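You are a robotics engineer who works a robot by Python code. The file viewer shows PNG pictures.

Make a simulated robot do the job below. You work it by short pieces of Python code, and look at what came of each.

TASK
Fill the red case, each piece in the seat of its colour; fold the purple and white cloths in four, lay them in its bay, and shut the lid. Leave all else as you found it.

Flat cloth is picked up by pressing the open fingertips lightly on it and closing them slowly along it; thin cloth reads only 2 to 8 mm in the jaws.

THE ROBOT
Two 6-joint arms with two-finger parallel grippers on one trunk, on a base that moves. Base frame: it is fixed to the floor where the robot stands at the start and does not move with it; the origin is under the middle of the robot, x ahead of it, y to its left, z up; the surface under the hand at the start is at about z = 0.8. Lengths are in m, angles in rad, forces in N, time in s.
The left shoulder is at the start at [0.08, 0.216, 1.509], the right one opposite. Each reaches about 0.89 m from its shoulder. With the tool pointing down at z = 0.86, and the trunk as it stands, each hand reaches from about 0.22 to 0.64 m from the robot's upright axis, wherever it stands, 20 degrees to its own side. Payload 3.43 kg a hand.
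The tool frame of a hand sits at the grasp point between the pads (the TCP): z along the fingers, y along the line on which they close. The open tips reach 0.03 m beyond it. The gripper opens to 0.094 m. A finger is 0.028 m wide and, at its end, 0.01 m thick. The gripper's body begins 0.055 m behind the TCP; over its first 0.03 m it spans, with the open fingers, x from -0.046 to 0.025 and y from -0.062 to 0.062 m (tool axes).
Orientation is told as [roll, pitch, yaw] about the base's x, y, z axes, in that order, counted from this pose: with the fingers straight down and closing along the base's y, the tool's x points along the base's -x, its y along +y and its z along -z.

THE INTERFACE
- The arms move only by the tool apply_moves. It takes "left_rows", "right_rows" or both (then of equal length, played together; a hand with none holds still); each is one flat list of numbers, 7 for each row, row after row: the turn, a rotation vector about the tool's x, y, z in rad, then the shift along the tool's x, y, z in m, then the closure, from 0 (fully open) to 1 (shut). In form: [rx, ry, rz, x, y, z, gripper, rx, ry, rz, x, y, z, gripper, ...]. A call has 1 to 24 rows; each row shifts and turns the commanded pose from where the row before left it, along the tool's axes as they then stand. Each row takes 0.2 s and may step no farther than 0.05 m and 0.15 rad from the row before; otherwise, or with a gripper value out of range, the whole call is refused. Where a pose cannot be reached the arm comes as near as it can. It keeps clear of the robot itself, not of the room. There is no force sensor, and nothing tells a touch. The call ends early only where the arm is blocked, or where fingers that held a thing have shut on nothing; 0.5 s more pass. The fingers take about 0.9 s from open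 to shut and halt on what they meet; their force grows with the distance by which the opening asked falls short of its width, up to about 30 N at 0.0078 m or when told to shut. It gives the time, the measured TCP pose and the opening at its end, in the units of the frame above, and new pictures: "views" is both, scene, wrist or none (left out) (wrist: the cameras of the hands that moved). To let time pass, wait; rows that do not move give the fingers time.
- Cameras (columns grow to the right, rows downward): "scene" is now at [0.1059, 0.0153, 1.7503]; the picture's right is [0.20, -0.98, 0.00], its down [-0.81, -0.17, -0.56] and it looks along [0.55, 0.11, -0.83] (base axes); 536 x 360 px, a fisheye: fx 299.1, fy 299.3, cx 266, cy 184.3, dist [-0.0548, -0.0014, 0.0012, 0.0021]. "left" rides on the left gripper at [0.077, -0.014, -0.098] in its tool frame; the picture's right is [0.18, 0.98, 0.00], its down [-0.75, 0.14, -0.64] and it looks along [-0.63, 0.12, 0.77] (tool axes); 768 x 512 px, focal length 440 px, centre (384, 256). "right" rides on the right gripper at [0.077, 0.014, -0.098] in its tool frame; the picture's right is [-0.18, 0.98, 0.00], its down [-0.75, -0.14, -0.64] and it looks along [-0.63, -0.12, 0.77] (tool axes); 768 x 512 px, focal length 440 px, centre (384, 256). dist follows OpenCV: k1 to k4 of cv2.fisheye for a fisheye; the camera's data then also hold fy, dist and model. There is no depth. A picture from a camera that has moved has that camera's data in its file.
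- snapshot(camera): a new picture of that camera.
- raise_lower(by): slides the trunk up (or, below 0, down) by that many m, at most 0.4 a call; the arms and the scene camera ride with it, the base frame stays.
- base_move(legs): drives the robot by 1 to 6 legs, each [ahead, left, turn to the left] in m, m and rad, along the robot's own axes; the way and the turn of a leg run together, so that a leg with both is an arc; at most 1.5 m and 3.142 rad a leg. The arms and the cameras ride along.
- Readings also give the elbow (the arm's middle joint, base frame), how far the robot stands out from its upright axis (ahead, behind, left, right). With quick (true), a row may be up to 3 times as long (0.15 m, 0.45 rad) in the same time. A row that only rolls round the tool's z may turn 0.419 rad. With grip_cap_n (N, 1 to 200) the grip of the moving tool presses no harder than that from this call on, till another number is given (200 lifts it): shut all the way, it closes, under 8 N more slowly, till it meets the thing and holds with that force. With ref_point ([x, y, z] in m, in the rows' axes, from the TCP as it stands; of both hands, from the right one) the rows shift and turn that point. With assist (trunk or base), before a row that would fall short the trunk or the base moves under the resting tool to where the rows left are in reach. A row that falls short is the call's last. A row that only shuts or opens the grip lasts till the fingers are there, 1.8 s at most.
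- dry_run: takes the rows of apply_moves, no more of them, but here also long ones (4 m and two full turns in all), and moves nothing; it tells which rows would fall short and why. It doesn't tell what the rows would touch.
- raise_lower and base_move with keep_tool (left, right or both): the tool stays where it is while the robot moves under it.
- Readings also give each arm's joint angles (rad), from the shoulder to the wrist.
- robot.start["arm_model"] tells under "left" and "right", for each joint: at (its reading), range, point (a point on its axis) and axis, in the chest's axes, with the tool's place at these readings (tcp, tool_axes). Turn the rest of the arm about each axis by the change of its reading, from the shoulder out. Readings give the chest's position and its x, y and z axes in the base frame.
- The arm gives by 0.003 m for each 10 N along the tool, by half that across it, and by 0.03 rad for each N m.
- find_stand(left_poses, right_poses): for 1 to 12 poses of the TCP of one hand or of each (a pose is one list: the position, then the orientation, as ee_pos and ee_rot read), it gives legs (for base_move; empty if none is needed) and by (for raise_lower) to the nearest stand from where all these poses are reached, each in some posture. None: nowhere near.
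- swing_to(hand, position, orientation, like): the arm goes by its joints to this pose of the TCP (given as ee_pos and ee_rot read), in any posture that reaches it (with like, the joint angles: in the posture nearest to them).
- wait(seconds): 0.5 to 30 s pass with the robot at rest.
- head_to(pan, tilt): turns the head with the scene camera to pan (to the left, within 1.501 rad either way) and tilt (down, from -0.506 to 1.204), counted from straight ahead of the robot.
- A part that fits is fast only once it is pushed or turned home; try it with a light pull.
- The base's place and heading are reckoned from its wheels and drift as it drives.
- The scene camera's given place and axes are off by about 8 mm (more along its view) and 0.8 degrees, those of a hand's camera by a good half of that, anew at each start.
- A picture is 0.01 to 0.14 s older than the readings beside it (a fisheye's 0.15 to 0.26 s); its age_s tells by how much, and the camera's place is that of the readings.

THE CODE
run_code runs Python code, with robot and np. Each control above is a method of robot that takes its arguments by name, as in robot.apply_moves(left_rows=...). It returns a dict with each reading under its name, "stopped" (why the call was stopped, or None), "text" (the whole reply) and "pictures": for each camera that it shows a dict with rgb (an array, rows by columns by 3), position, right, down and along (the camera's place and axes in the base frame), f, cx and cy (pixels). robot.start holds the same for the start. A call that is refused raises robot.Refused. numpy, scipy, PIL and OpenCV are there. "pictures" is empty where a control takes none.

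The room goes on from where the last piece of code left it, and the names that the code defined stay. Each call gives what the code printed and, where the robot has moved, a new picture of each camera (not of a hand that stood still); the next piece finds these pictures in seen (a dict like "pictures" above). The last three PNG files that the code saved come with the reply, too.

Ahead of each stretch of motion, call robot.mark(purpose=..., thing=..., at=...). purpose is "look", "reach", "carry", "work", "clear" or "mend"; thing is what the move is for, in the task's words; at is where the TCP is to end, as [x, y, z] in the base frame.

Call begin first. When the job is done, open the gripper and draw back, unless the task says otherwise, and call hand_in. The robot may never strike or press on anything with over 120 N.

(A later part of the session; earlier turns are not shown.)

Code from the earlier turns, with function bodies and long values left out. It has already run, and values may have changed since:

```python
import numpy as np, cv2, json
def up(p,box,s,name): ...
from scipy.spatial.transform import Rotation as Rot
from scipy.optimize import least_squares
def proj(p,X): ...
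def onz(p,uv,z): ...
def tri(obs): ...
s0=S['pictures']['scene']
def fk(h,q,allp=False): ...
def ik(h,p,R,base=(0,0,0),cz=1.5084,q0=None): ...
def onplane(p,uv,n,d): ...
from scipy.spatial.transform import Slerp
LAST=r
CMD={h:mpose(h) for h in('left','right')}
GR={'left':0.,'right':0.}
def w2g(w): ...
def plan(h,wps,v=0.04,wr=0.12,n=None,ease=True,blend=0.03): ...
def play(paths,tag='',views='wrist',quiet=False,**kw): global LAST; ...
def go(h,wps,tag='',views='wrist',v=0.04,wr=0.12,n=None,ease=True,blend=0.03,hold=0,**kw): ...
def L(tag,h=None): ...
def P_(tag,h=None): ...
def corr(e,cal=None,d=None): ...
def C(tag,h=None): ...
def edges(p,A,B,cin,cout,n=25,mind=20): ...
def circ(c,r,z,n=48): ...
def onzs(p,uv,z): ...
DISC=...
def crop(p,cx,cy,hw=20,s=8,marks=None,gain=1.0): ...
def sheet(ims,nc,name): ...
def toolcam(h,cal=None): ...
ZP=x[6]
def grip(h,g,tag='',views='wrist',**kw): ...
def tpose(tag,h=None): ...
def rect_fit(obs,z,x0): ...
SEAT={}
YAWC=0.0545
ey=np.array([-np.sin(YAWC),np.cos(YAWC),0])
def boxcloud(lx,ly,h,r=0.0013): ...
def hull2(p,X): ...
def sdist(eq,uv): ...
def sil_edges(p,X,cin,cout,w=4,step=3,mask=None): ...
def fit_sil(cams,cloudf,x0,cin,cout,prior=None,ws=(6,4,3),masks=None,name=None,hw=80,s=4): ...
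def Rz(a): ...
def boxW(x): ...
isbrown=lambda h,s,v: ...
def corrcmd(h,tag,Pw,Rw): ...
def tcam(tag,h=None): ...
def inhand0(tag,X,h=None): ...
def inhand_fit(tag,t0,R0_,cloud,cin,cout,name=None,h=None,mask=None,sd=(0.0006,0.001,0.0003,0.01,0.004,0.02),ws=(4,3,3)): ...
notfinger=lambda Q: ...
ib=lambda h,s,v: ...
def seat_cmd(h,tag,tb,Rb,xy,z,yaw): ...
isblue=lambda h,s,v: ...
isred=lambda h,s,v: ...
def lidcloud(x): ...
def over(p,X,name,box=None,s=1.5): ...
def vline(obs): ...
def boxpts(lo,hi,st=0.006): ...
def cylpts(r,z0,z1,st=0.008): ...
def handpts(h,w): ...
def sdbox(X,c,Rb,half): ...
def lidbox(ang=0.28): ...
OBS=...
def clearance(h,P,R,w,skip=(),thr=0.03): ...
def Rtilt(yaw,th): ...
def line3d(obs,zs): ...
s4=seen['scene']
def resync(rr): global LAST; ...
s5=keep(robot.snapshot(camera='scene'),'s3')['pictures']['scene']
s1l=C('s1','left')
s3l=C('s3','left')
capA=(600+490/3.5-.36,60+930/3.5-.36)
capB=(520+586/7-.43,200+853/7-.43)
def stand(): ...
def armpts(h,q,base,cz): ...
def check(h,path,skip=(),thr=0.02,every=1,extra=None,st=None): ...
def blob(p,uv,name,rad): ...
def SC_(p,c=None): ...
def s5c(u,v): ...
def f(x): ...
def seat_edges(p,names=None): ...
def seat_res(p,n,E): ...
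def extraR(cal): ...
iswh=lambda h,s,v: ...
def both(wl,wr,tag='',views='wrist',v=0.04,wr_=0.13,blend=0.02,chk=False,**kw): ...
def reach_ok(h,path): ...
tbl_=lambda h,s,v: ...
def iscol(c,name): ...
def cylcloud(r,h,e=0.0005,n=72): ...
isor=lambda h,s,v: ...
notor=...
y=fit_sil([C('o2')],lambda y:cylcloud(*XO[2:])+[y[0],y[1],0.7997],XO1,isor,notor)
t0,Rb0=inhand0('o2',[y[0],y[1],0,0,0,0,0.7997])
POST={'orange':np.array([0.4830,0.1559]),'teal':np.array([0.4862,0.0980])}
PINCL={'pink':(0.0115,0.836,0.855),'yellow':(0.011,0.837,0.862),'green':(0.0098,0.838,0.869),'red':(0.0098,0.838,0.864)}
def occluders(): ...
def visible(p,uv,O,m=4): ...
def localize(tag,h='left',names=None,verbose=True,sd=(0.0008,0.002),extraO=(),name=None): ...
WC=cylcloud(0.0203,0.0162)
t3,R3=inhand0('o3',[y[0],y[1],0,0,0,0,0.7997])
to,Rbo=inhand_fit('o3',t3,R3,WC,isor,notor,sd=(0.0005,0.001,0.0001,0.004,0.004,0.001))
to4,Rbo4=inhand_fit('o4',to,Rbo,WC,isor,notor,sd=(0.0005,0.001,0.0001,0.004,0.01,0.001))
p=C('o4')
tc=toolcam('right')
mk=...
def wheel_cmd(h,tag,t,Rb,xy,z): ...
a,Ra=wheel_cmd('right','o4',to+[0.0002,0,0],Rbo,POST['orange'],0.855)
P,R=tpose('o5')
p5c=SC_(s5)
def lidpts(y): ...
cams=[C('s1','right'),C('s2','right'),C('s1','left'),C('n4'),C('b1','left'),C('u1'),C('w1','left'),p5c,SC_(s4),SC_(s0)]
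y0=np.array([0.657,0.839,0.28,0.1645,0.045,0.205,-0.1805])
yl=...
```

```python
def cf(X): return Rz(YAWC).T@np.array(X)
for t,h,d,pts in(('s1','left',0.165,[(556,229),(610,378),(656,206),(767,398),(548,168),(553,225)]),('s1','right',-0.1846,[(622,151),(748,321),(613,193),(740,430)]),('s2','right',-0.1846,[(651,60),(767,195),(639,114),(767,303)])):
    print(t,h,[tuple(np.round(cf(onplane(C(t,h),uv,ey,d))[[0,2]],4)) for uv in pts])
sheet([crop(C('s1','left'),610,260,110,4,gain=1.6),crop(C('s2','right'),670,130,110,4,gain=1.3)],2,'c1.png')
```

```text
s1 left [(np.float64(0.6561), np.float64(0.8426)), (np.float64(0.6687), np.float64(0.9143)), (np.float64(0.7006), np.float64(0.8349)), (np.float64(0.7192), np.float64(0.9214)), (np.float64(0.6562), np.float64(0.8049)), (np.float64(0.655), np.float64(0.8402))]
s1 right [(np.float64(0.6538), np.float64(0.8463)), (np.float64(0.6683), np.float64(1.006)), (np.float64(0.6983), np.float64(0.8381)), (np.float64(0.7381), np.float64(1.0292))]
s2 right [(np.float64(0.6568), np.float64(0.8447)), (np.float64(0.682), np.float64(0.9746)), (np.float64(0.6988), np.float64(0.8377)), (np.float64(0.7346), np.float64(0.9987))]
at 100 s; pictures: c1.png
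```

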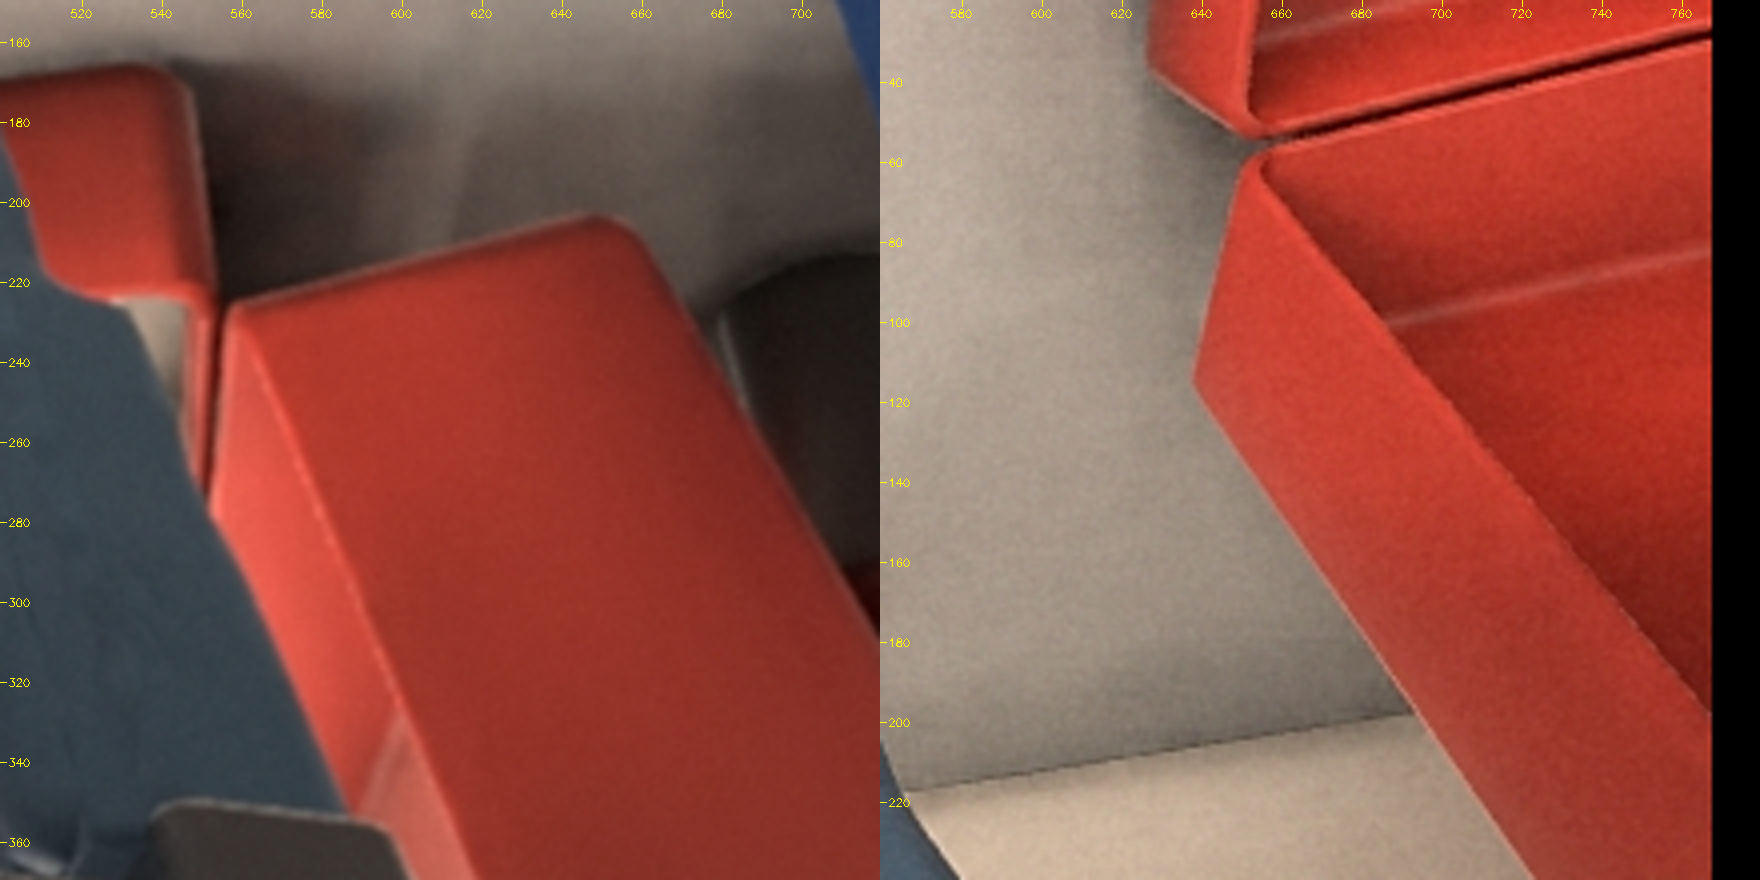

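```python
XL=np.array([0.6555,0.840,0.207,0.165,0.048,0.21,0.3496]);A0=0.207
OBS['lid']=lidbox(A0)
OBS['case']=(Rz(YAWC)@np.array([0.5505,-0.0098,0.82]),Rz(YAWC),np.array([0.105,0.175,0.02]))
def fork(al,r=0.15,beta=0.3,out=0.0,dn=0.0):
    u=np.array([np.sin(al),0,np.cos(al)]);n=np.array([np.cos(al),0,-np.sin(al)]);e=np.array([0,1.,0])
    z=np.cos(beta)*e-np.sin(beta)*u;y=-n;x=np.cross(y,z)
    P=np.array([XL[0],-0.1846-0.004-out,XL[1]])+r*u+(XL[4]/2+dn)*n
    return Rz(YAWC)@P,Rz(YAWC)@np.c_[x,y,z]
A1=-1.36
sw=[(*fork(a),w2g(0.057)) for a in np.linspace(A0,A1,12)]
check('right',sw,skip=('lid',))
c=CMD['right'][0].copy();zt=CMD['right'][1][:,2]
Pf,Rf=fork(A0,out=0.05)
Rm=Slerp([0,1],Rot.from_matrix([CMD['right'][1],Rf]))
wl=[(c-0.04*zt,None,w2g(0.052)),([0.49,0.05,0.925],Rm(0.05).as_matrix()),([0.56,-0.17,0.95],Rm(0.55).as_matrix(),w2g(0.075)),([0.64,-0.215,0.985],Rm(0.9).as_matrix()),(Pf,Rf)]
GR['right']=w2g(0.052);pl=plan('right',wl,v=0.04,wr=0.135,blend=0.015);GR['right']=1.0;check('right',pl,every=1)
```

```text
0 [ 0.719 -0.15   0.982]  [ 0.11  0.62  0.86  1.25 -1.76 -1.51] {}
1 [ 0.698 -0.151  0.988]  [ 0.12  0.5   1.08  1.27 -1.76 -1.54] {}
2 [ 0.677 -0.152  0.991]  [ 0.13  0.4   1.25  1.28 -1.75 -1.61] {}
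3 [ 0.655 -0.153  0.992]  [ 0.14  0.31  1.39  1.29 -1.73 -1.71] {}
4 [ 0.634 -0.154  0.989]  [ 0.15  0.23  1.49  1.31 -1.7  -1.83] {}
5 [ 0.613 -0.155  0.983]  [ 0.17  0.15  1.57  1.32 -1.68 -1.97] {}
6 [ 0.594 -0.157  0.974]  [ 0.18  0.07  1.62  1.34 -1.65 -2.13] {}
7 [ 0.575 -0.157  0.963]  [ 0.2   0.01  1.64  1.36 -1.62 -2.31] {}
8 [ 0.559 -0.158  0.949]  [ 0.22 -0.05  1.64  1.39 -1.6  -2.51] {}
9 [ 0.544 -0.159  0.932]  [ 0.23 -0.09  1.61  1.43 -1.58 -2.72] {}
10 [ 0.533 -0.16   0.914]  [ 0.25 -0.12  1.55  1.47 -1.57 -2.94] {}
11 [ 0.523 -0.16   0.895] ERR 0.032 [ 0.25 -0.14  1.58  1.46 -1.56 -3.  ] {'finger/case': 7}
0 [0.484 0.145 0.883]  [-0.92  0.36  1.42  0.13 -1.58 -0.62] {'finger/case': 10}
1 [0.485 0.122 0.906]  [-0.88  0.31  1.56  0.15 -1.67 -0.63] {}
2 [0.488 0.085 0.916]  [-0.82  0.24  1.69  0.18 -1.73 -0.68] {}
3 [0.491 0.048 0.925]  [-0.74  0.18  1.8   0.22 -1.77 -0.74] {}
4 [0.502 0.012 0.929]  [-0.61  0.12  1.87  0.32 -1.77 -0.83] {}
5 [ 0.513 -0.024  0.933]  [-0.48  0.08  1.91  0.43 -1.77 -0.92] {}
6 [ 0.525 -0.06   0.937]  [-0.33  0.06  1.93  0.54 -1.79 -1.02] {}
7 [ 0.536 -0.096  0.942]  [-0.19  0.05  1.91  0.65 -1.83 -1.12] {}
8 [ 0.548 -0.132  0.946]  [-0.05  0.07  1.87  0.76 -1.88 -1.2 ] {}
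9 [ 0.561 -0.166  0.95 ]  [ 0.07  0.11  1.8   0.86 -1.93 -1.27] {}
10 [ 0.586 -0.185  0.962]  [ 0.15  0.19  1.67  0.98 -1.95 -1.31] {}
11 [ 0.614 -0.201  0.974]  [ 0.21  0.28  1.51  1.1  -1.96 -1.33] {}
12 [ 0.644 -0.213  0.984]  [ 0.24  0.38  1.32  1.2  -1.95 -1.37] {}
13 [ 0.681 -0.207  0.983]  [ 0.22  0.5   1.1   1.22 -1.9  -1.44] {}
14 [ 0.709 -0.202  0.982]  [ 0.2   0.61  0.89  1.23 -1.85 -1.52] {}
15 [ 0.722 -0.2    0.982]  [ 0.2   0.67  0.77  1.23 -1.83 -1.58] {}
at 100 s; pictures: none, as the robot has not moved
```

```python
def fork(al,r=0.15,beta=0.25,out=0.0,dn=0.0):
    u=np.array([np.sin(al),0,np.cos(al)]);n=np.array([np.cos(al),0,-np.sin(al)]);e=np.array([0,1.,0])
    z=np.cos(beta)*e-np.sin(beta)*u;y=n;x=np.cross(y,z)
    P=np.array([XL[0],-0.1846-0.004-out,XL[1]])+r*u+(XL[4]/2+dn)*n
    return Rz(YAWC)@P,Rz(YAWC)@np.c_[x,y,z]
def jrot(h,q0,q1,t):
    base,cz=stand();return Rz(base[2])@fk(h,np.array(q0)*(1-t)+np.array(q1)*t)[1]
Pf,Rf=fork(A0,out=0.05)
q1,e=ik('right',Pf,Rf,*stand(),[0.2,0.67,0,0.77,1.23,-1.83,1.55]);print(q1,e)
q0=LAST['right_joint angles']
wl=[(c-0.04*zt,None,w2g(0.052)),([0.487,0.08,0.92],jrot('right',q0,q1,0.1)),([0.50,-0.03,0.93],jrot('right',q0,q1,0.3)),([0.53,-0.13,0.945],jrot('right',q0,q1,0.5),w2g(0.075)),([0.58,-0.2,0.965],jrot('right',q0,q1,0.7)),([0.65,-0.215,0.98],jrot('right',q0,q1,0.88)),(Pf,Rf)]
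GR['right']=w2g(0.052);pl=plan('right',wl,v=0.04,wr=0.138,blend=0.015);GR['right']=1.0
check('right',pl+[(*fork(a),w2g(0.057)) for a in np.linspace(A0,A1,8)],every=2)
print(len(pl),max(Rot.from_matrix(a[1].T@b[1]).magnitude() for a,b in zip(pl[:-1],pl[1:])))
```

```text
[ 0.203   0.6788  0.      0.7251  1.2695 -1.8221  1.5413] 1.1414166088383636e-13
0 [0.484 0.145 0.883]  [-0.92  0.36  1.42  0.13 -1.58 -0.62] {'finger/case': 11}
2 [0.486 0.105 0.912]  [-0.84  0.3   1.59  0.21 -1.74 -0.47] {}
4 [0.489 0.06  0.922]  [-0.72  0.25  1.69  0.3  -1.83 -0.29] {}
6 [0.494 0.018 0.926]  [-0.6   0.2   1.75  0.4  -1.9  -0.12] {}
8 [ 0.499 -0.025  0.93 ]  [-0.47  0.16  1.79  0.5  -1.96  0.05] {}
10 [ 0.51  -0.064  0.935] ERR 0.004 [-0.33  0.15  1.79  0.6  -2.01  0.21] {}
11 [ 0.516 -0.084  0.938] ERR 0.011 [-0.26  0.14  1.77  0.65 -2.01  0.29] {}
12 [ 0.522 -0.104  0.941] ERR 0.019 [-0.2   0.14  1.76  0.69 -2.01  0.37] {}
13 [ 0.528 -0.123  0.944] ERR 0.025 [-0.13  0.14  1.74  0.74 -2.01  0.45] {}
14 [ 0.537 -0.139  0.948] ERR 0.031 [-0.08  0.15  1.7   0.78 -2.01  0.54] {}
15 [ 0.547 -0.154  0.952] ERR 0.035 [-0.03  0.18  1.65  0.83 -2.01  0.64] {}
16 [ 0.557 -0.168  0.956] ERR 0.039 [ 0.02  0.2   1.6   0.88 -2.01  0.74] {}
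17 [ 0.567 -0.182  0.96 ] ERR 0.041 [ 0.07  0.23  1.56  0.93 -2.01  0.84] {}
18 [ 0.578 -0.196  0.964] ERR 0.041 [ 0.12  0.26  1.51  0.97 -2.01  0.94] {}
19 [ 0.593 -0.203  0.968] ERR 0.036 [ 0.15  0.3   1.44  1.02 -2.01  1.05] {}
20 [ 0.609 -0.206  0.971] ERR 0.029 [ 0.17  0.35  1.36  1.07 -2.01  1.15] {}
21 [ 0.626 -0.21   0.975] ERR 0.019 [ 0.19  0.4   1.28  1.11 -2.01  1.26] {}
22 [ 0.643 -0.213  0.978] ERR 0.008 [ 0.22  0.44  1.21  1.15 -2.01  1.36] {}
24 [ 0.692 -0.206  0.981]  [ 0.21  0.58  0.93  1.23 -1.91  1.5 ] {}
26 [ 0.722 -0.2    0.982]  [ 0.2   0.68  0.73  1.27 -1.82  1.54] {}
28 [ 0.686 -0.151  0.99 ]  [ 0.13  0.45  1.15  1.32 -1.75  1.54] {'finger/lid': -24}
30 [ 0.619 -0.155  0.985]  [ 0.17  0.18  1.5   1.36 -1.7   1.19] {}
32 [ 0.561 -0.158  0.951]  [ 0.21 -0.02  1.59  1.42 -1.64  0.64] {}
34 [ 0.523 -0.16   0.895]  [ 0.26 -0.09  1.43  1.51 -1.62 -0.03] {'finger/case': 7}
27 0.13397096563949135
at 100 s; pictures: none, as the robot has not moved
```

```python
Rf2=Rf@Rz(np.pi);Rm=Slerp([0,1],Rot.from_matrix([CMD['right'][1],Rf2]))
def rr_(t,ph): return Rm(t).as_matrix()@Rz(-ph*np.pi)
wl=[(c-0.04*zt,None,w2g(0.052)),([0.487,0.08,0.92],rr_(0.03,0.08)),([0.51,-0.03,0.933],rr_(0.22,0.3)),([0.545,-0.14,0.947],rr_(0.48,0.55),w2g(0.075)),([0.60,-0.2,0.968],rr_(0.74,0.78)),([0.66,-0.215,0.982],rr_(0.92,0.93)),(Pf,Rf)]
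GR['right']=w2g(0.052);pl=plan('right',wl,v=0.04,wr=0.14,blend=0.015);GR['right']=1.0
check('right',pl,every=2)
print(len(pl),max(Rot.from_matrix(a[1].T@b[1]).magnitude() for a,b in zip(pl[:-1],pl[1:])))
```

```text
0 [0.484 0.145 0.884]  [-0.92  0.36  1.42  0.13 -1.58 -0.62] {'finger/case': 11}
2 [0.486 0.09  0.917]  [-0.83  0.25  1.68  0.17 -1.73 -0.88] {}
4 [0.495 0.044 0.924]  [-0.71  0.15  1.82  0.25 -1.73 -1.24] {}
6 [0.504 0.001 0.929]  [-0.57  0.09  1.9   0.36 -1.74 -1.6 ] {}
8 [ 0.513 -0.041  0.934]  [-0.42  0.05  1.94  0.47 -1.77 -1.98] {}
10 [ 0.525 -0.078  0.939]  [-0.26  0.02  1.95  0.6  -1.78 -2.35] {}
12 [ 0.537 -0.115  0.944]  [-0.11  0.03  1.92  0.72 -1.83 -2.72] {}
14 [ 0.552 -0.147  0.95 ] ERR 0.011 [ 0.01  0.07  1.87  0.83 -1.89 -3.  ] {}
15 [ 0.562 -0.158  0.953] ERR 0.045 [ 0.02  0.1   1.89  0.88 -1.92 -3.  ] {}
16 [ 0.572 -0.169  0.957] ERR 0.078 [ 0.04  0.13  1.92  0.94 -1.95 -3.  ] {}
17 [ 0.582 -0.18   0.961] ERR 0.110 [ 0.06  0.16  1.94  1.01 -1.99 -3.  ] {}
18 [ 0.592 -0.191  0.965] ERR 0.141 [ 0.08  0.19  1.95  1.08 -2.01 -3.  ] {}
19 [ 0.603 -0.2    0.969] ERR 0.172 [ 0.1   0.22  1.97  1.15 -2.01 -3.  ] {}
20 [ 0.62  -0.205  0.973] ERR 0.202 [ 0.12  0.25  1.98  1.21 -2.01 -3.  ] {}
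21 [ 0.636 -0.209  0.976] ERR 0.232 [ 0.14  0.28  2.    1.27 -2.01 -3.  ] {}
22 [ 0.653 -0.213  0.98 ] ERR 0.262 [ 0.16  0.32  2.01  1.34 -2.01 -3.  ] {}
23 [ 0.681 -0.21   0.982] ERR 0.296 [ 0.16  0.37  2.    1.37 -2.01 -3.  ] {}
24 [ 0.709 -0.203  0.982] ERR 0.325 [ 0.15  0.41  1.99  1.38 -2.   -3.  ] {}
25 [ 0.722 -0.2    0.982] ERR 0.338 [ 0.14  0.42  1.99  1.36 -1.98 -3.  ] {}
26 0.13680156759511408
at 100 s; pictures: none, as the robot has not moved
```

```python
def rr_(t,ph): return Rm(t).as_matrix()@Rz(ph*np.pi)
wl=[(c-0.04*zt,None,w2g(0.052)),([0.487,0.08,0.92],rr_(0.03,0.08)),([0.51,-0.03,0.933],rr_(0.22,0.3)),([0.545,-0.14,0.947],rr_(0.48,0.55),w2g(0.075)),([0.60,-0.2,0.968],rr_(0.74,0.78)),([0.66,-0.215,0.982],rr_(0.92,0.93)),(Pf,Rf)]
GR['right']=w2g(0.052);pl=plan('right',wl,v=0.04,wr=0.14,blend=0.015,n=24);GR['right']=1.0
check('right',pl,every=2)
mx=max(Rot.from_matrix(a[1].T@b[1]).magnitude() for a,b in zip(pl[:-1],pl[1:]));print(len(pl),mx,max(np.linalg.norm(a[0]-b[0]) for a,b in zip(pl[:-1],pl[1:])))
if reach_ok('right',pl)<0.001 and mx<0.149:
    robot.mark(purpose='clear',thing='orange wheel',at=list(map(float,c-0.04*zt)))
    grip('right',w2g(0.052),views='none',quiet=True)
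    robot.mark(purpose='reach',thing='lid',at=list(map(float,fork(A0)[0])))
    play({'right':pl},'f1')
    over(C('f1'),lidcloud(XL),'c1.png')
```

```text
0 [0.484 0.144 0.887]  [-0.92  0.36  1.43  0.13 -1.59 -0.61] {'finger/case': 14}
2 [0.487 0.08  0.919]  [-0.81  0.23  1.71  0.18 -1.74 -0.43] {}
4 [0.497 0.032 0.926]  [-0.67  0.15  1.82  0.3  -1.76 -0.24] {}
6 [ 0.507 -0.014  0.931]  [-0.51  0.08  1.91  0.41 -1.77 -0.05] {}
8 [ 0.519 -0.057  0.936]  [-0.35  0.05  1.93  0.54 -1.81  0.12] {}
10 [ 0.531 -0.097  0.942]  [-0.18  0.05  1.91  0.68 -1.85  0.3 ] {}
12 [ 0.544 -0.137  0.947]  [-0.02  0.06  1.87  0.8  -1.88  0.49] {}
14 [ 0.565 -0.162  0.955]  [ 0.08  0.13  1.76  0.92 -1.93  0.73] {}
16 [ 0.587 -0.186  0.963]  [ 0.17  0.2   1.64  1.03 -1.96  0.97] {}
18 [ 0.614 -0.204  0.971]  [ 0.22  0.28  1.48  1.13 -1.96  1.21] {}
20 [ 0.65  -0.213  0.98 ]  [ 0.24  0.4   1.26  1.22 -1.93  1.44] {}
22 [ 0.708 -0.203  0.982]  [ 0.21  0.61  0.86  1.26 -1.85  1.55] {}
23 [ 0.722 -0.2    0.982]  [ 0.2   0.68  0.73  1.27 -1.82  1.54] {}
24 0.1572917748980414 0.037038905369849336
at 100 s; pictures: none, as the robot has not moved
```

```python
GR['right']=w2g(0.052);pl=plan('right',wl,v=0.04,wr=0.14,blend=0.015,n=26);GR['right']=1.0
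mx=max(Rot.from_matrix(a[1].T@b[1]).magnitude() for a,b in zip(pl[:-1],pl[1:]));print(mx)
if reach_ok('right',pl)<0.001 and mx<0.149:
    robot.mark(purpose='clear',thing='orange wheel',at=list(map(float,c-0.04*zt)))
    grip('right',w2g(0.052),views='none',quiet=True)
    robot.mark(purpose='reach',thing='lid',at=list(map(float,fork(A0)[0])))
    play({'right':pl},'f1')
    over(C('f1'),lidcloud(XL),'c1.png')
```

```text
0.1445297647643261
right pos [ 0.721  -0.2004  0.983 ] rot [-0.703, 1.248, -2.19] w 0.0745 | meas-cmd mm [-0.8 -0.8  1.1] rot [ 0.    -0.     0.003] q [0.197, 0.681, 0.0, 0.726, 1.269, -1.826, 1.543]
t 107.8 chest [0.1105, -0.0702, 1.3792] stopped None
at 108 s; pictures: scene, right, c1.png
```

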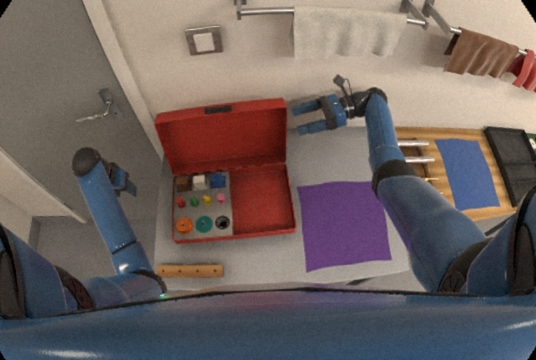

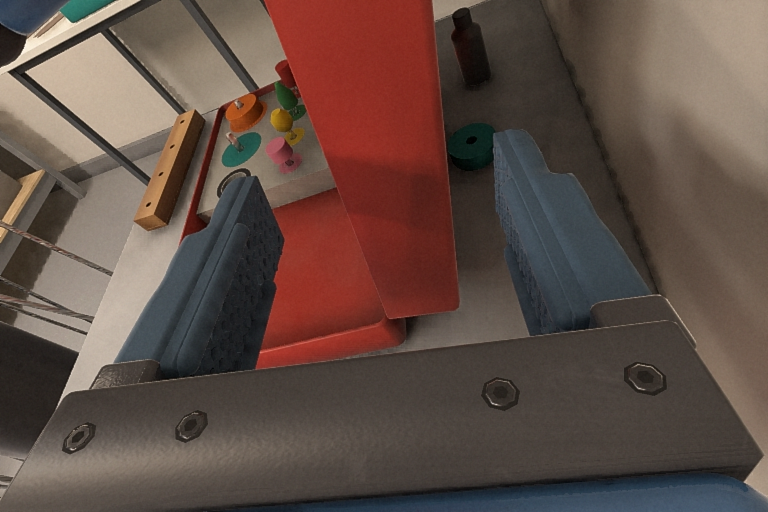

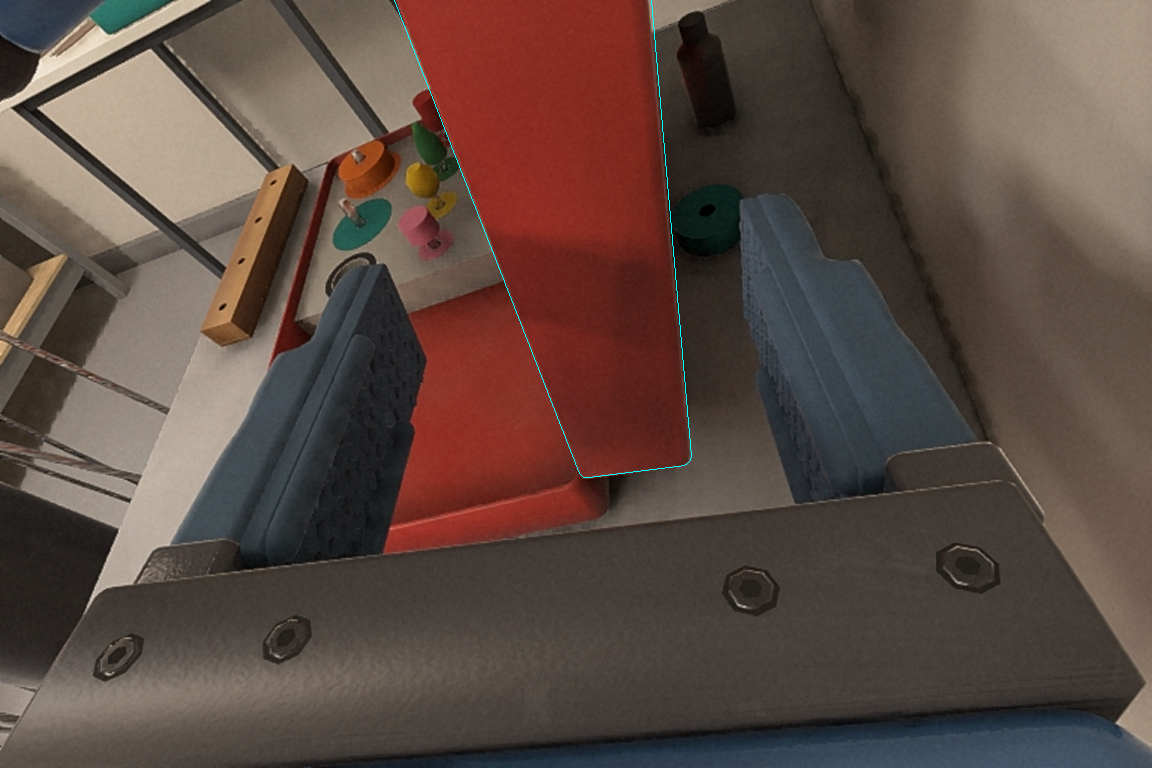

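```python
pf=C('f1');print('teal hole',onz(pf,(471,140.5),0.8158),'bottle',tri([(s1l,capA),(s3l,capB),(pf,(461,12))]))
go('right',[(*fork(A0),w2g(0.062))],views='none',v=0.025)
grip('right',w2g(0.055),views='none',quiet=True)
def swing(a0,a1,n=17,g=None,**k):
    s=np.linspace(0,1,n+1)[1:];s=0.55*s+0.45*(0.5-0.5*np.cos(np.pi*s))
    return [(*fork(a0+(a1-a0)*t,**k),GR['right'] if g is None else g) for t in s]
pl=swing(A0,A1)
robot.mark(purpose='work',thing='lid',at=list(map(float,pl[-1][0])))
rr=play({'right':pl},'f2')
OBS['lid']=lidbox(A1-0.02)
up(seen['scene'] if False else robot.snapshot(camera='scene')['pictures']['scene'],(140,100,400,300),5,'s1.png')
```

```text
teal hole [0.7317 0.0179 0.8158] bottle (array([0.746 , 0.125 , 0.8669]), array([0.0004, 0.0004, 0.0001]))
right pos [ 0.718  -0.1502  0.9821] rot [-0.698, 1.248, -2.19] w 0.0634 | meas-cmd mm [-1.  -0.5  0.2] rot [-0.001 -0.002 -0.002] q [0.108, 0.623, 0.0, 0.829, 1.297, -1.751, 1.613]
t 109.1 chest [0.1105, -0.0703, 1.3792] stopped None
right pos [ 0.522  -0.1603  0.8959] rot [1.518, 0.201, -0.204] w 0.0554 | meas-cmd mm [-1.4  0.   1. ] rot [-0.001 -0.003 -0.003] q [0.248, -0.098, 0.0, 1.438, 1.508, -1.614, -0.031]
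t 114.1 chest [0.1106, -0.0703, 1.3792] stopped None
at 114 s; pictures: scene, right, s1.png
```

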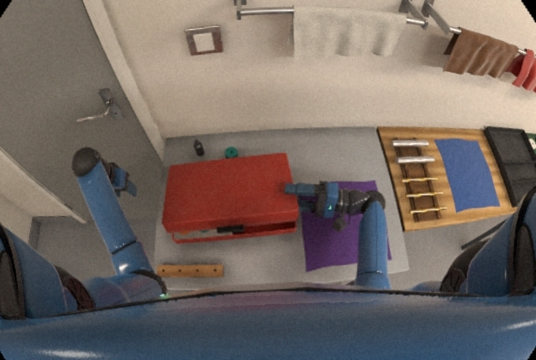

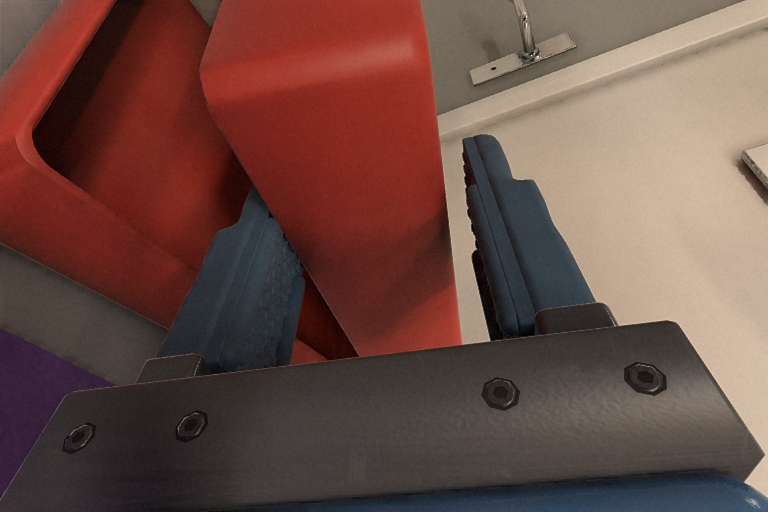

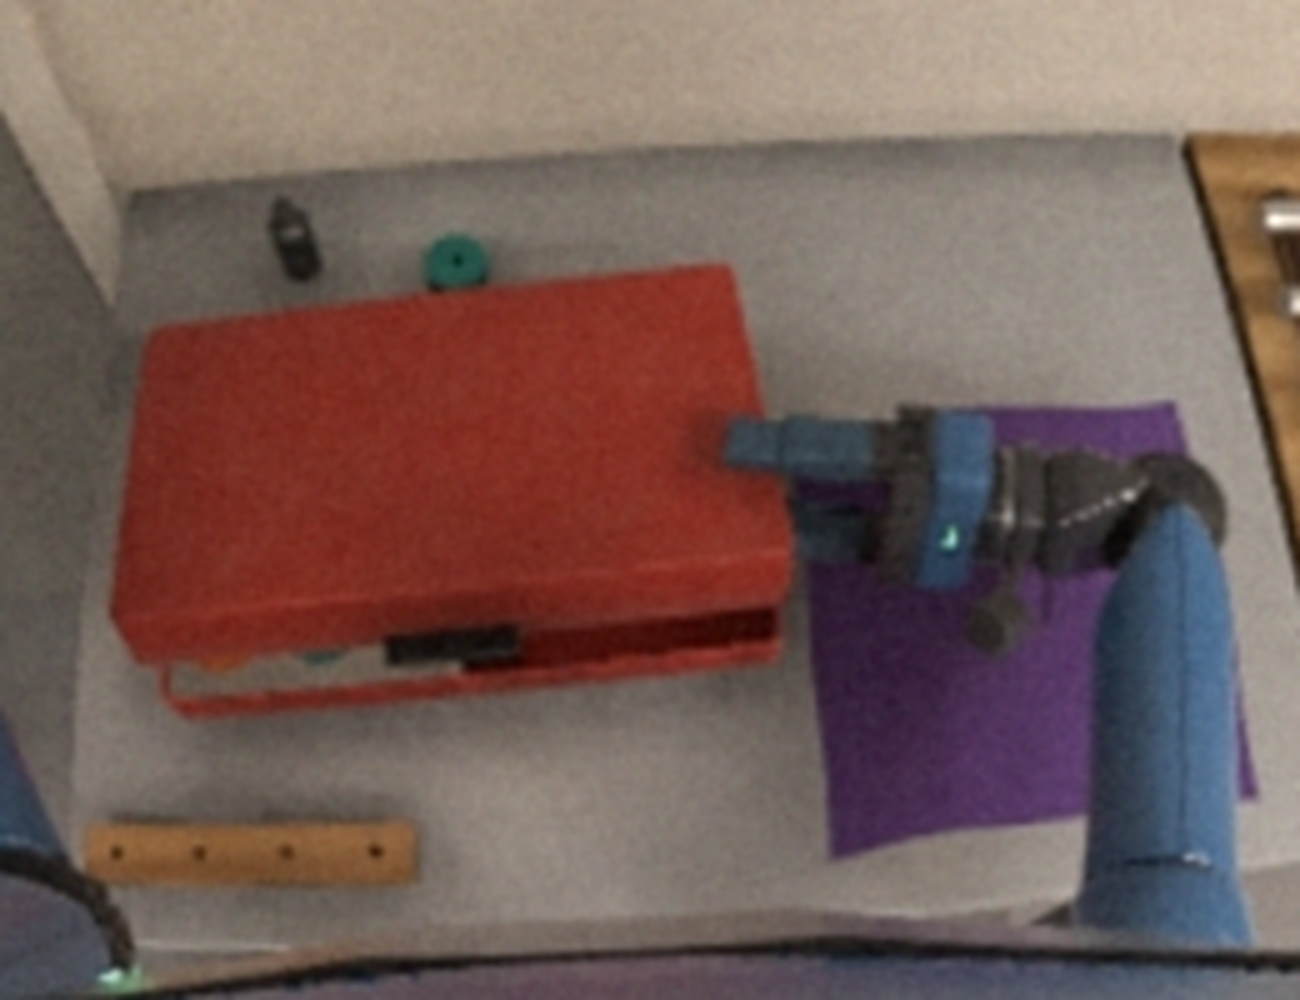

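```python
OBS['bottle']=(np.array([0.746,0.125,0.8335]),np.eye(3),np.array([0.015,0.015,0.034]))
RT=Rtilt(YAWC-np.pi/2,np.radians(18));PT=np.array([0.7317,0.0179,0.8113])-0.025*RT[:,2]
wl=[([0.66,0.27,0.92],Rtilt(-0.8,0.2),w2g(0.058)),([0.725,0.17,0.92],Rtilt(-1.4,0.28)),([0.732,0.07,0.915],RT),(PT+[0,0.006,0.042],RT)]
pl=plan('left',wl,v=0.04,wr=0.135,blend=0.02);check('left',pl+[(PT,RT,w2g(0.058))],every=2,skip=('table',))
if reach_ok('left',pl)<0.001:
    robot.mark(purpose='reach',thing='teal wheel',at=list(map(float,PT)))
    play({'left':pl},'t1')
    iste=lambda h,s,v:(h>150)&(h<190)&(s>0.4)
    notte=lambda h,s,v:(s<0.4)&((h<80)|(h>300))&(v>0.12)
    XT=fit_sil([C('t1'),pf],lambda y:cylcloud(y[2],y[3])+[y[0],y[1],0.7997],[0.7317,0.0179,0.0203,0.016],iste,notte,name='c1.png',hw=70,s=5,ws=(6,4,3))
```

```text
0 [0.578 0.325 0.915]  [ 0.47  0.16  1.81  0.08 -1.84 -0.51] {}
2 [0.608 0.305 0.917]  [ 0.42  0.22  1.74  0.12 -1.83 -0.71] {}
4 [0.637 0.285 0.919]  [ 0.37  0.28  1.65  0.16 -1.83 -0.92] {}
6 [0.666 0.26  0.92 ]  [ 0.31  0.35  1.55  0.2  -1.82 -1.12] {'finger/lid': 20}
8 [0.695 0.217 0.92 ]  [ 0.23  0.43  1.43  0.25 -1.8  -1.29] {'finger/lid': 5}
10 [0.722 0.172 0.92 ]  [ 0.15  0.51  1.28  0.28 -1.78 -1.47] {}
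12 [0.73  0.098 0.916]  [ 0.02  0.53  1.23  0.31 -1.74 -1.45] {'finger/bottle': 17}
14 [0.731 0.041 0.887]  [-0.08  0.55  1.12  0.31 -1.62 -1.42] {}
16 [0.731 0.026 0.835]  [-0.11  0.57  0.91  0.31 -1.44 -1.45] {'body/lid': 20}
left pos [0.7313 0.0313 0.8767] rot [-0.004, -0.314, -1.511] w 0.058 | meas-cmd mm [ 0.  -0.3 -0.4] rot [-0.     0.004  0.004] q [-0.091, 0.548, 0.0, 1.086, 0.311, -1.587, -1.407]
t 117.7 chest [0.1107, -0.0702, 1.3792] stopped None
fit [0.7321 0.0213 0.021  0.0148] +- [0.     0.0001 0.0001 0.0002] [(106, 0.34), (18, 0.89)]
at 118 s; pictures: scene, left, c1.png
```

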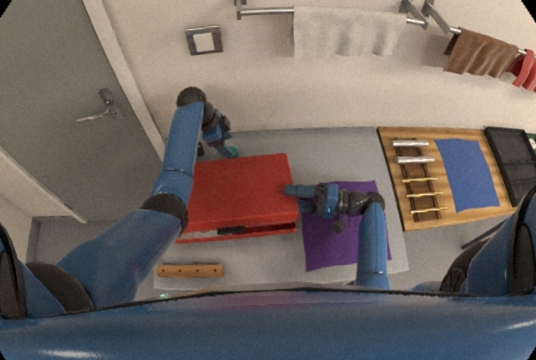

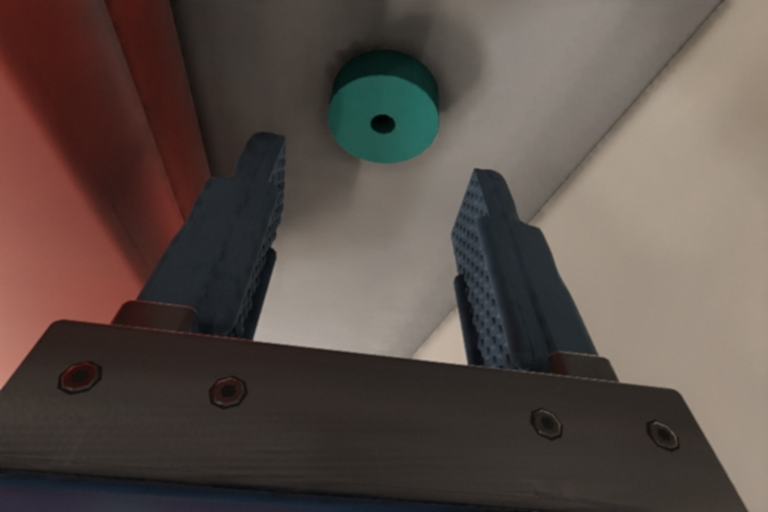

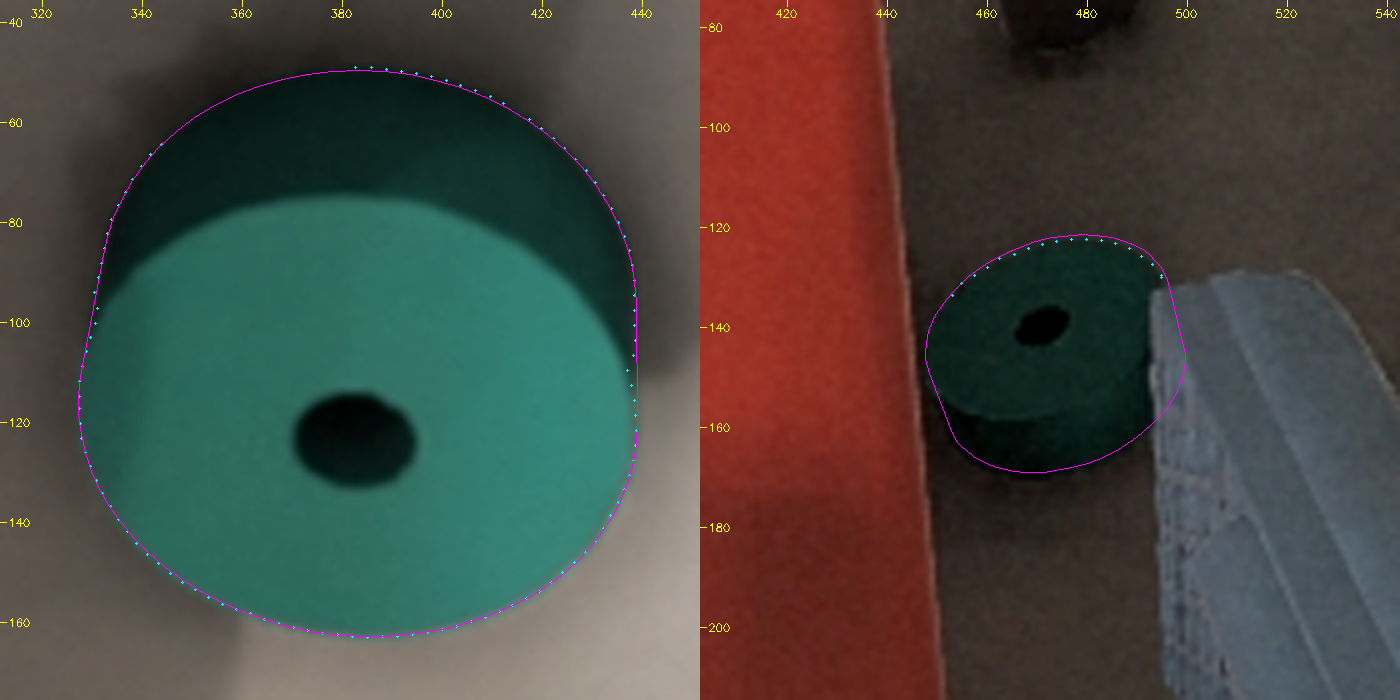

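```python
PT=np.array([XT[0],XT[1],0.8112])-0.025*RT[:,2]
Pg,Rg=corrcmd('left','t1',PT,RT)
go('left',[(Pg+[0,0.001,0.016],Rg),(Pg,Rg)],'t2',v=0.018,blend=0.008)
w=grip('left',1.0,'t3')['left_width']
WT=cylcloud(0.021,0.0152);tt,Rbt=inhand0('t3',[XT[0],XT[1],0,0,0,0,0.7997])
DOWN=np.array([0.60,0.2285]);Pd=Pg+[DOWN[0]-XT[0],DOWN[1]-XT[1],0]
wl=[(Pg+[0,0.005,0.03],None),([0.732,0.085,0.922],None),([0.73,0.19,0.922],None),([0.685,0.243,0.895],None),(Pd+[0.005,0.003,0.025],None),(Pd+[0,0,0.008],None),(Pd+[0,0,-0.0003],None)]
pl=plan('left',wl,v=0.035,blend=0.012);check('left',pl,every=1,skip=('table',),extra=WT[::5]@Rbt.T+tt,thr=0.015)
```

```text
left pos [0.7322 0.0287 0.835 ] rot [0.004, -0.316, -1.524] w 0.058 | meas-cmd mm [-0.1  0.2 -0.4] rot [-0.001 -0.    -0.003] q [-0.094, 0.569, 0.0, 0.916, 0.314, -1.442, -1.459]
t 118.9 chest [0.1107, -0.0701, 1.3792] stopped None
left pos [0.7319 0.0286 0.8352] rot [0.004, -0.316, -1.524] w 0.0389 | meas-cmd mm [-0.4  0.1 -0.2] rot [-0.001 -0.    -0.003] q [-0.096, 0.569, 0.0, 0.918, 0.314, -1.442, -1.459]
t 120.2 chest [0.1105, -0.0702, 1.3792] stopped None
0 [0.732 0.032 0.854]  [-0.1   0.56  0.99  0.31 -1.5  -1.44] {}
1 [0.732 0.049 0.882]  [-0.06  0.55  1.1   0.31 -1.61 -1.44] {}
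2 [0.732 0.072 0.908]  [-0.02  0.54  1.19  0.32 -1.7  -1.46] {}
3 [0.732 0.1   0.922]  [ 0.03  0.55  1.23  0.32 -1.76 -1.49] {}
4 [0.731 0.134 0.922]  [ 0.09  0.55  1.22  0.32 -1.77 -1.55] {}
5 [0.73  0.169 0.922]  [ 0.16  0.56  1.2   0.32 -1.78 -1.61] {}
6 [0.722 0.199 0.917]  [ 0.21  0.56  1.2   0.32 -1.79 -1.67] {}
7 [0.702 0.224 0.905]  [ 0.27  0.51  1.24  0.32 -1.8  -1.73] {}
8 [0.678 0.242 0.892]  [ 0.32  0.45  1.29  0.31 -1.81 -1.77] {}
9 [0.647 0.241 0.879]  [ 0.33  0.36  1.39  0.31 -1.83 -1.79] {'load/lid': 12, 'load/case': 12}
10 [0.616 0.239 0.865]  [ 0.35  0.27  1.48  0.31 -1.83 -1.81] {'load/lid': 11, 'load/case': 11}
11 [0.602 0.237 0.847]  [ 0.36  0.22  1.49  0.31 -1.8  -1.83] {'body/lid': 14, 'load/case': 9}
12 [0.6   0.236 0.835]  [ 0.36  0.22  1.46  0.31 -1.76 -1.84] {'finger/case': 15, 'body/lid': 11, 'load/case': 9}
at 120 s; pictures: scene, left
```

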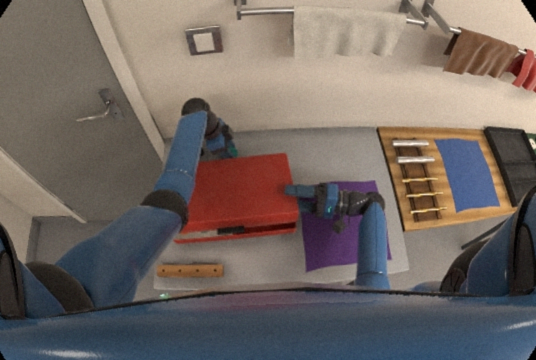

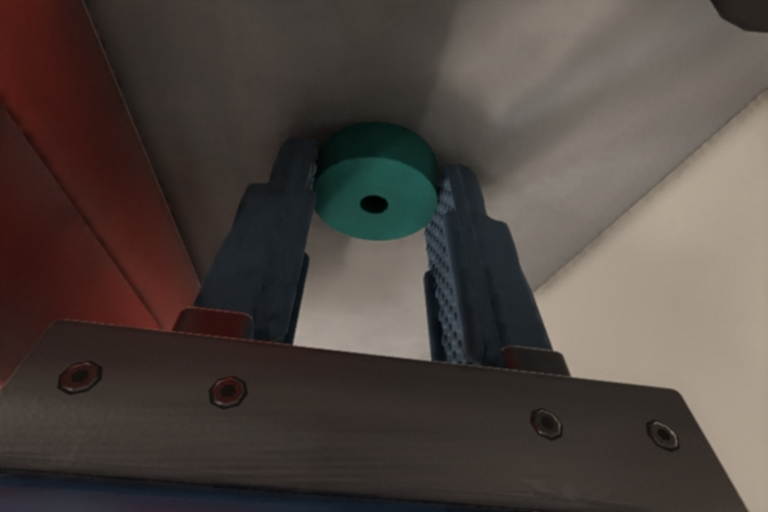

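```python
robot.mark(purpose='carry',thing='teal wheel',at=list(map(float,Pd)))
pl=plan('left',wl[:-1],v=0.035,blend=0.012);pl=pl+[(Pd+[0,0,0.002],Rg,1.0),(Pd+[0,0,-0.0005],Rg,1.0)]
play({'left':pl},'t4')
robot.mark(purpose='clear',thing='teal wheel',at=list(map(float,Pd+[0,0,0.03])))
grip('left',w2g(0.054),'t5',quiet=True)
PK=np.array([0.746,0.125,0.8445])-0.019*RT[:,2]
wl=[(Pd+[0,0.005,0.03],None),([0.68,0.238,0.895],None),([0.742,0.19,0.905],RT),(PK+[0,0.02,0.04],RT,w2g(0.05))]
pl=plan('left',wl,v=0.038,blend=0.012);check('left',pl+[(PK,RT,w2g(0.05))],every=1,skip=('table','bottle'),thr=0.015)
robot.mark(purpose='reach',thing='black bottle',at=list(map(float,PK)))
play({'left':pl},'k1')
sheet([crop(P_('k1'),380,130,100,6,gain=1.8)],1,'c1.png')
```

```text
left pos [0.5994 0.2351 0.8351] rot [0.004, -0.316, -1.524] w 0.0389 | meas-cmd mm [-0.8 -0.6  0.2] rot [-0.001 -0.    -0.003] q [0.367, 0.215, 0.0, 1.464, 0.307, -1.766, -1.84]
t 123.4 chest [0.1106, -0.0703, 1.3792] stopped None
0 [0.6   0.239 0.854]  [ 0.36  0.22  1.51  0.31 -1.82 -1.82] {}
1 [0.622 0.24  0.874]  [ 0.35  0.29  1.48  0.31 -1.85 -1.8 ] {}
2 [0.655 0.239 0.886]  [ 0.32  0.38  1.38  0.31 -1.83 -1.78] {}
3 [0.687 0.232 0.896]  [ 0.29  0.47  1.28  0.31 -1.81 -1.75] {'finger/lid': 7}
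4 [0.715 0.211 0.901]  [ 0.24  0.54  1.18  0.31 -1.76 -1.71] {}
5 [0.74  0.188 0.904]  [ 0.19  0.61  1.07  0.31 -1.71 -1.67] {}
6 [0.745 0.163 0.903]  [ 0.14  0.61  1.06  0.32 -1.69 -1.63] {}
7 [0.746 0.151 0.903]  [ 0.12  0.61  1.06  0.32 -1.69 -1.61] {}
8 [0.746 0.131 0.863]  [ 0.08  0.61  0.93  0.31 -1.55 -1.61] {}
left pos [0.7455 0.1507 0.902 ] rot [0.002, -0.316, -1.517] w 0.05 | meas-cmd mm [-0.2 -0.2 -0.6] rot [-0.002 -0.002 -0.   ] q [0.127, 0.6, 0.0, 1.075, 0.318, -1.689, -1.606]
t 126.4 chest [0.1107, -0.07, 1.3792] stopped None
at 126 s; pictures: scene, left, c1.png
```

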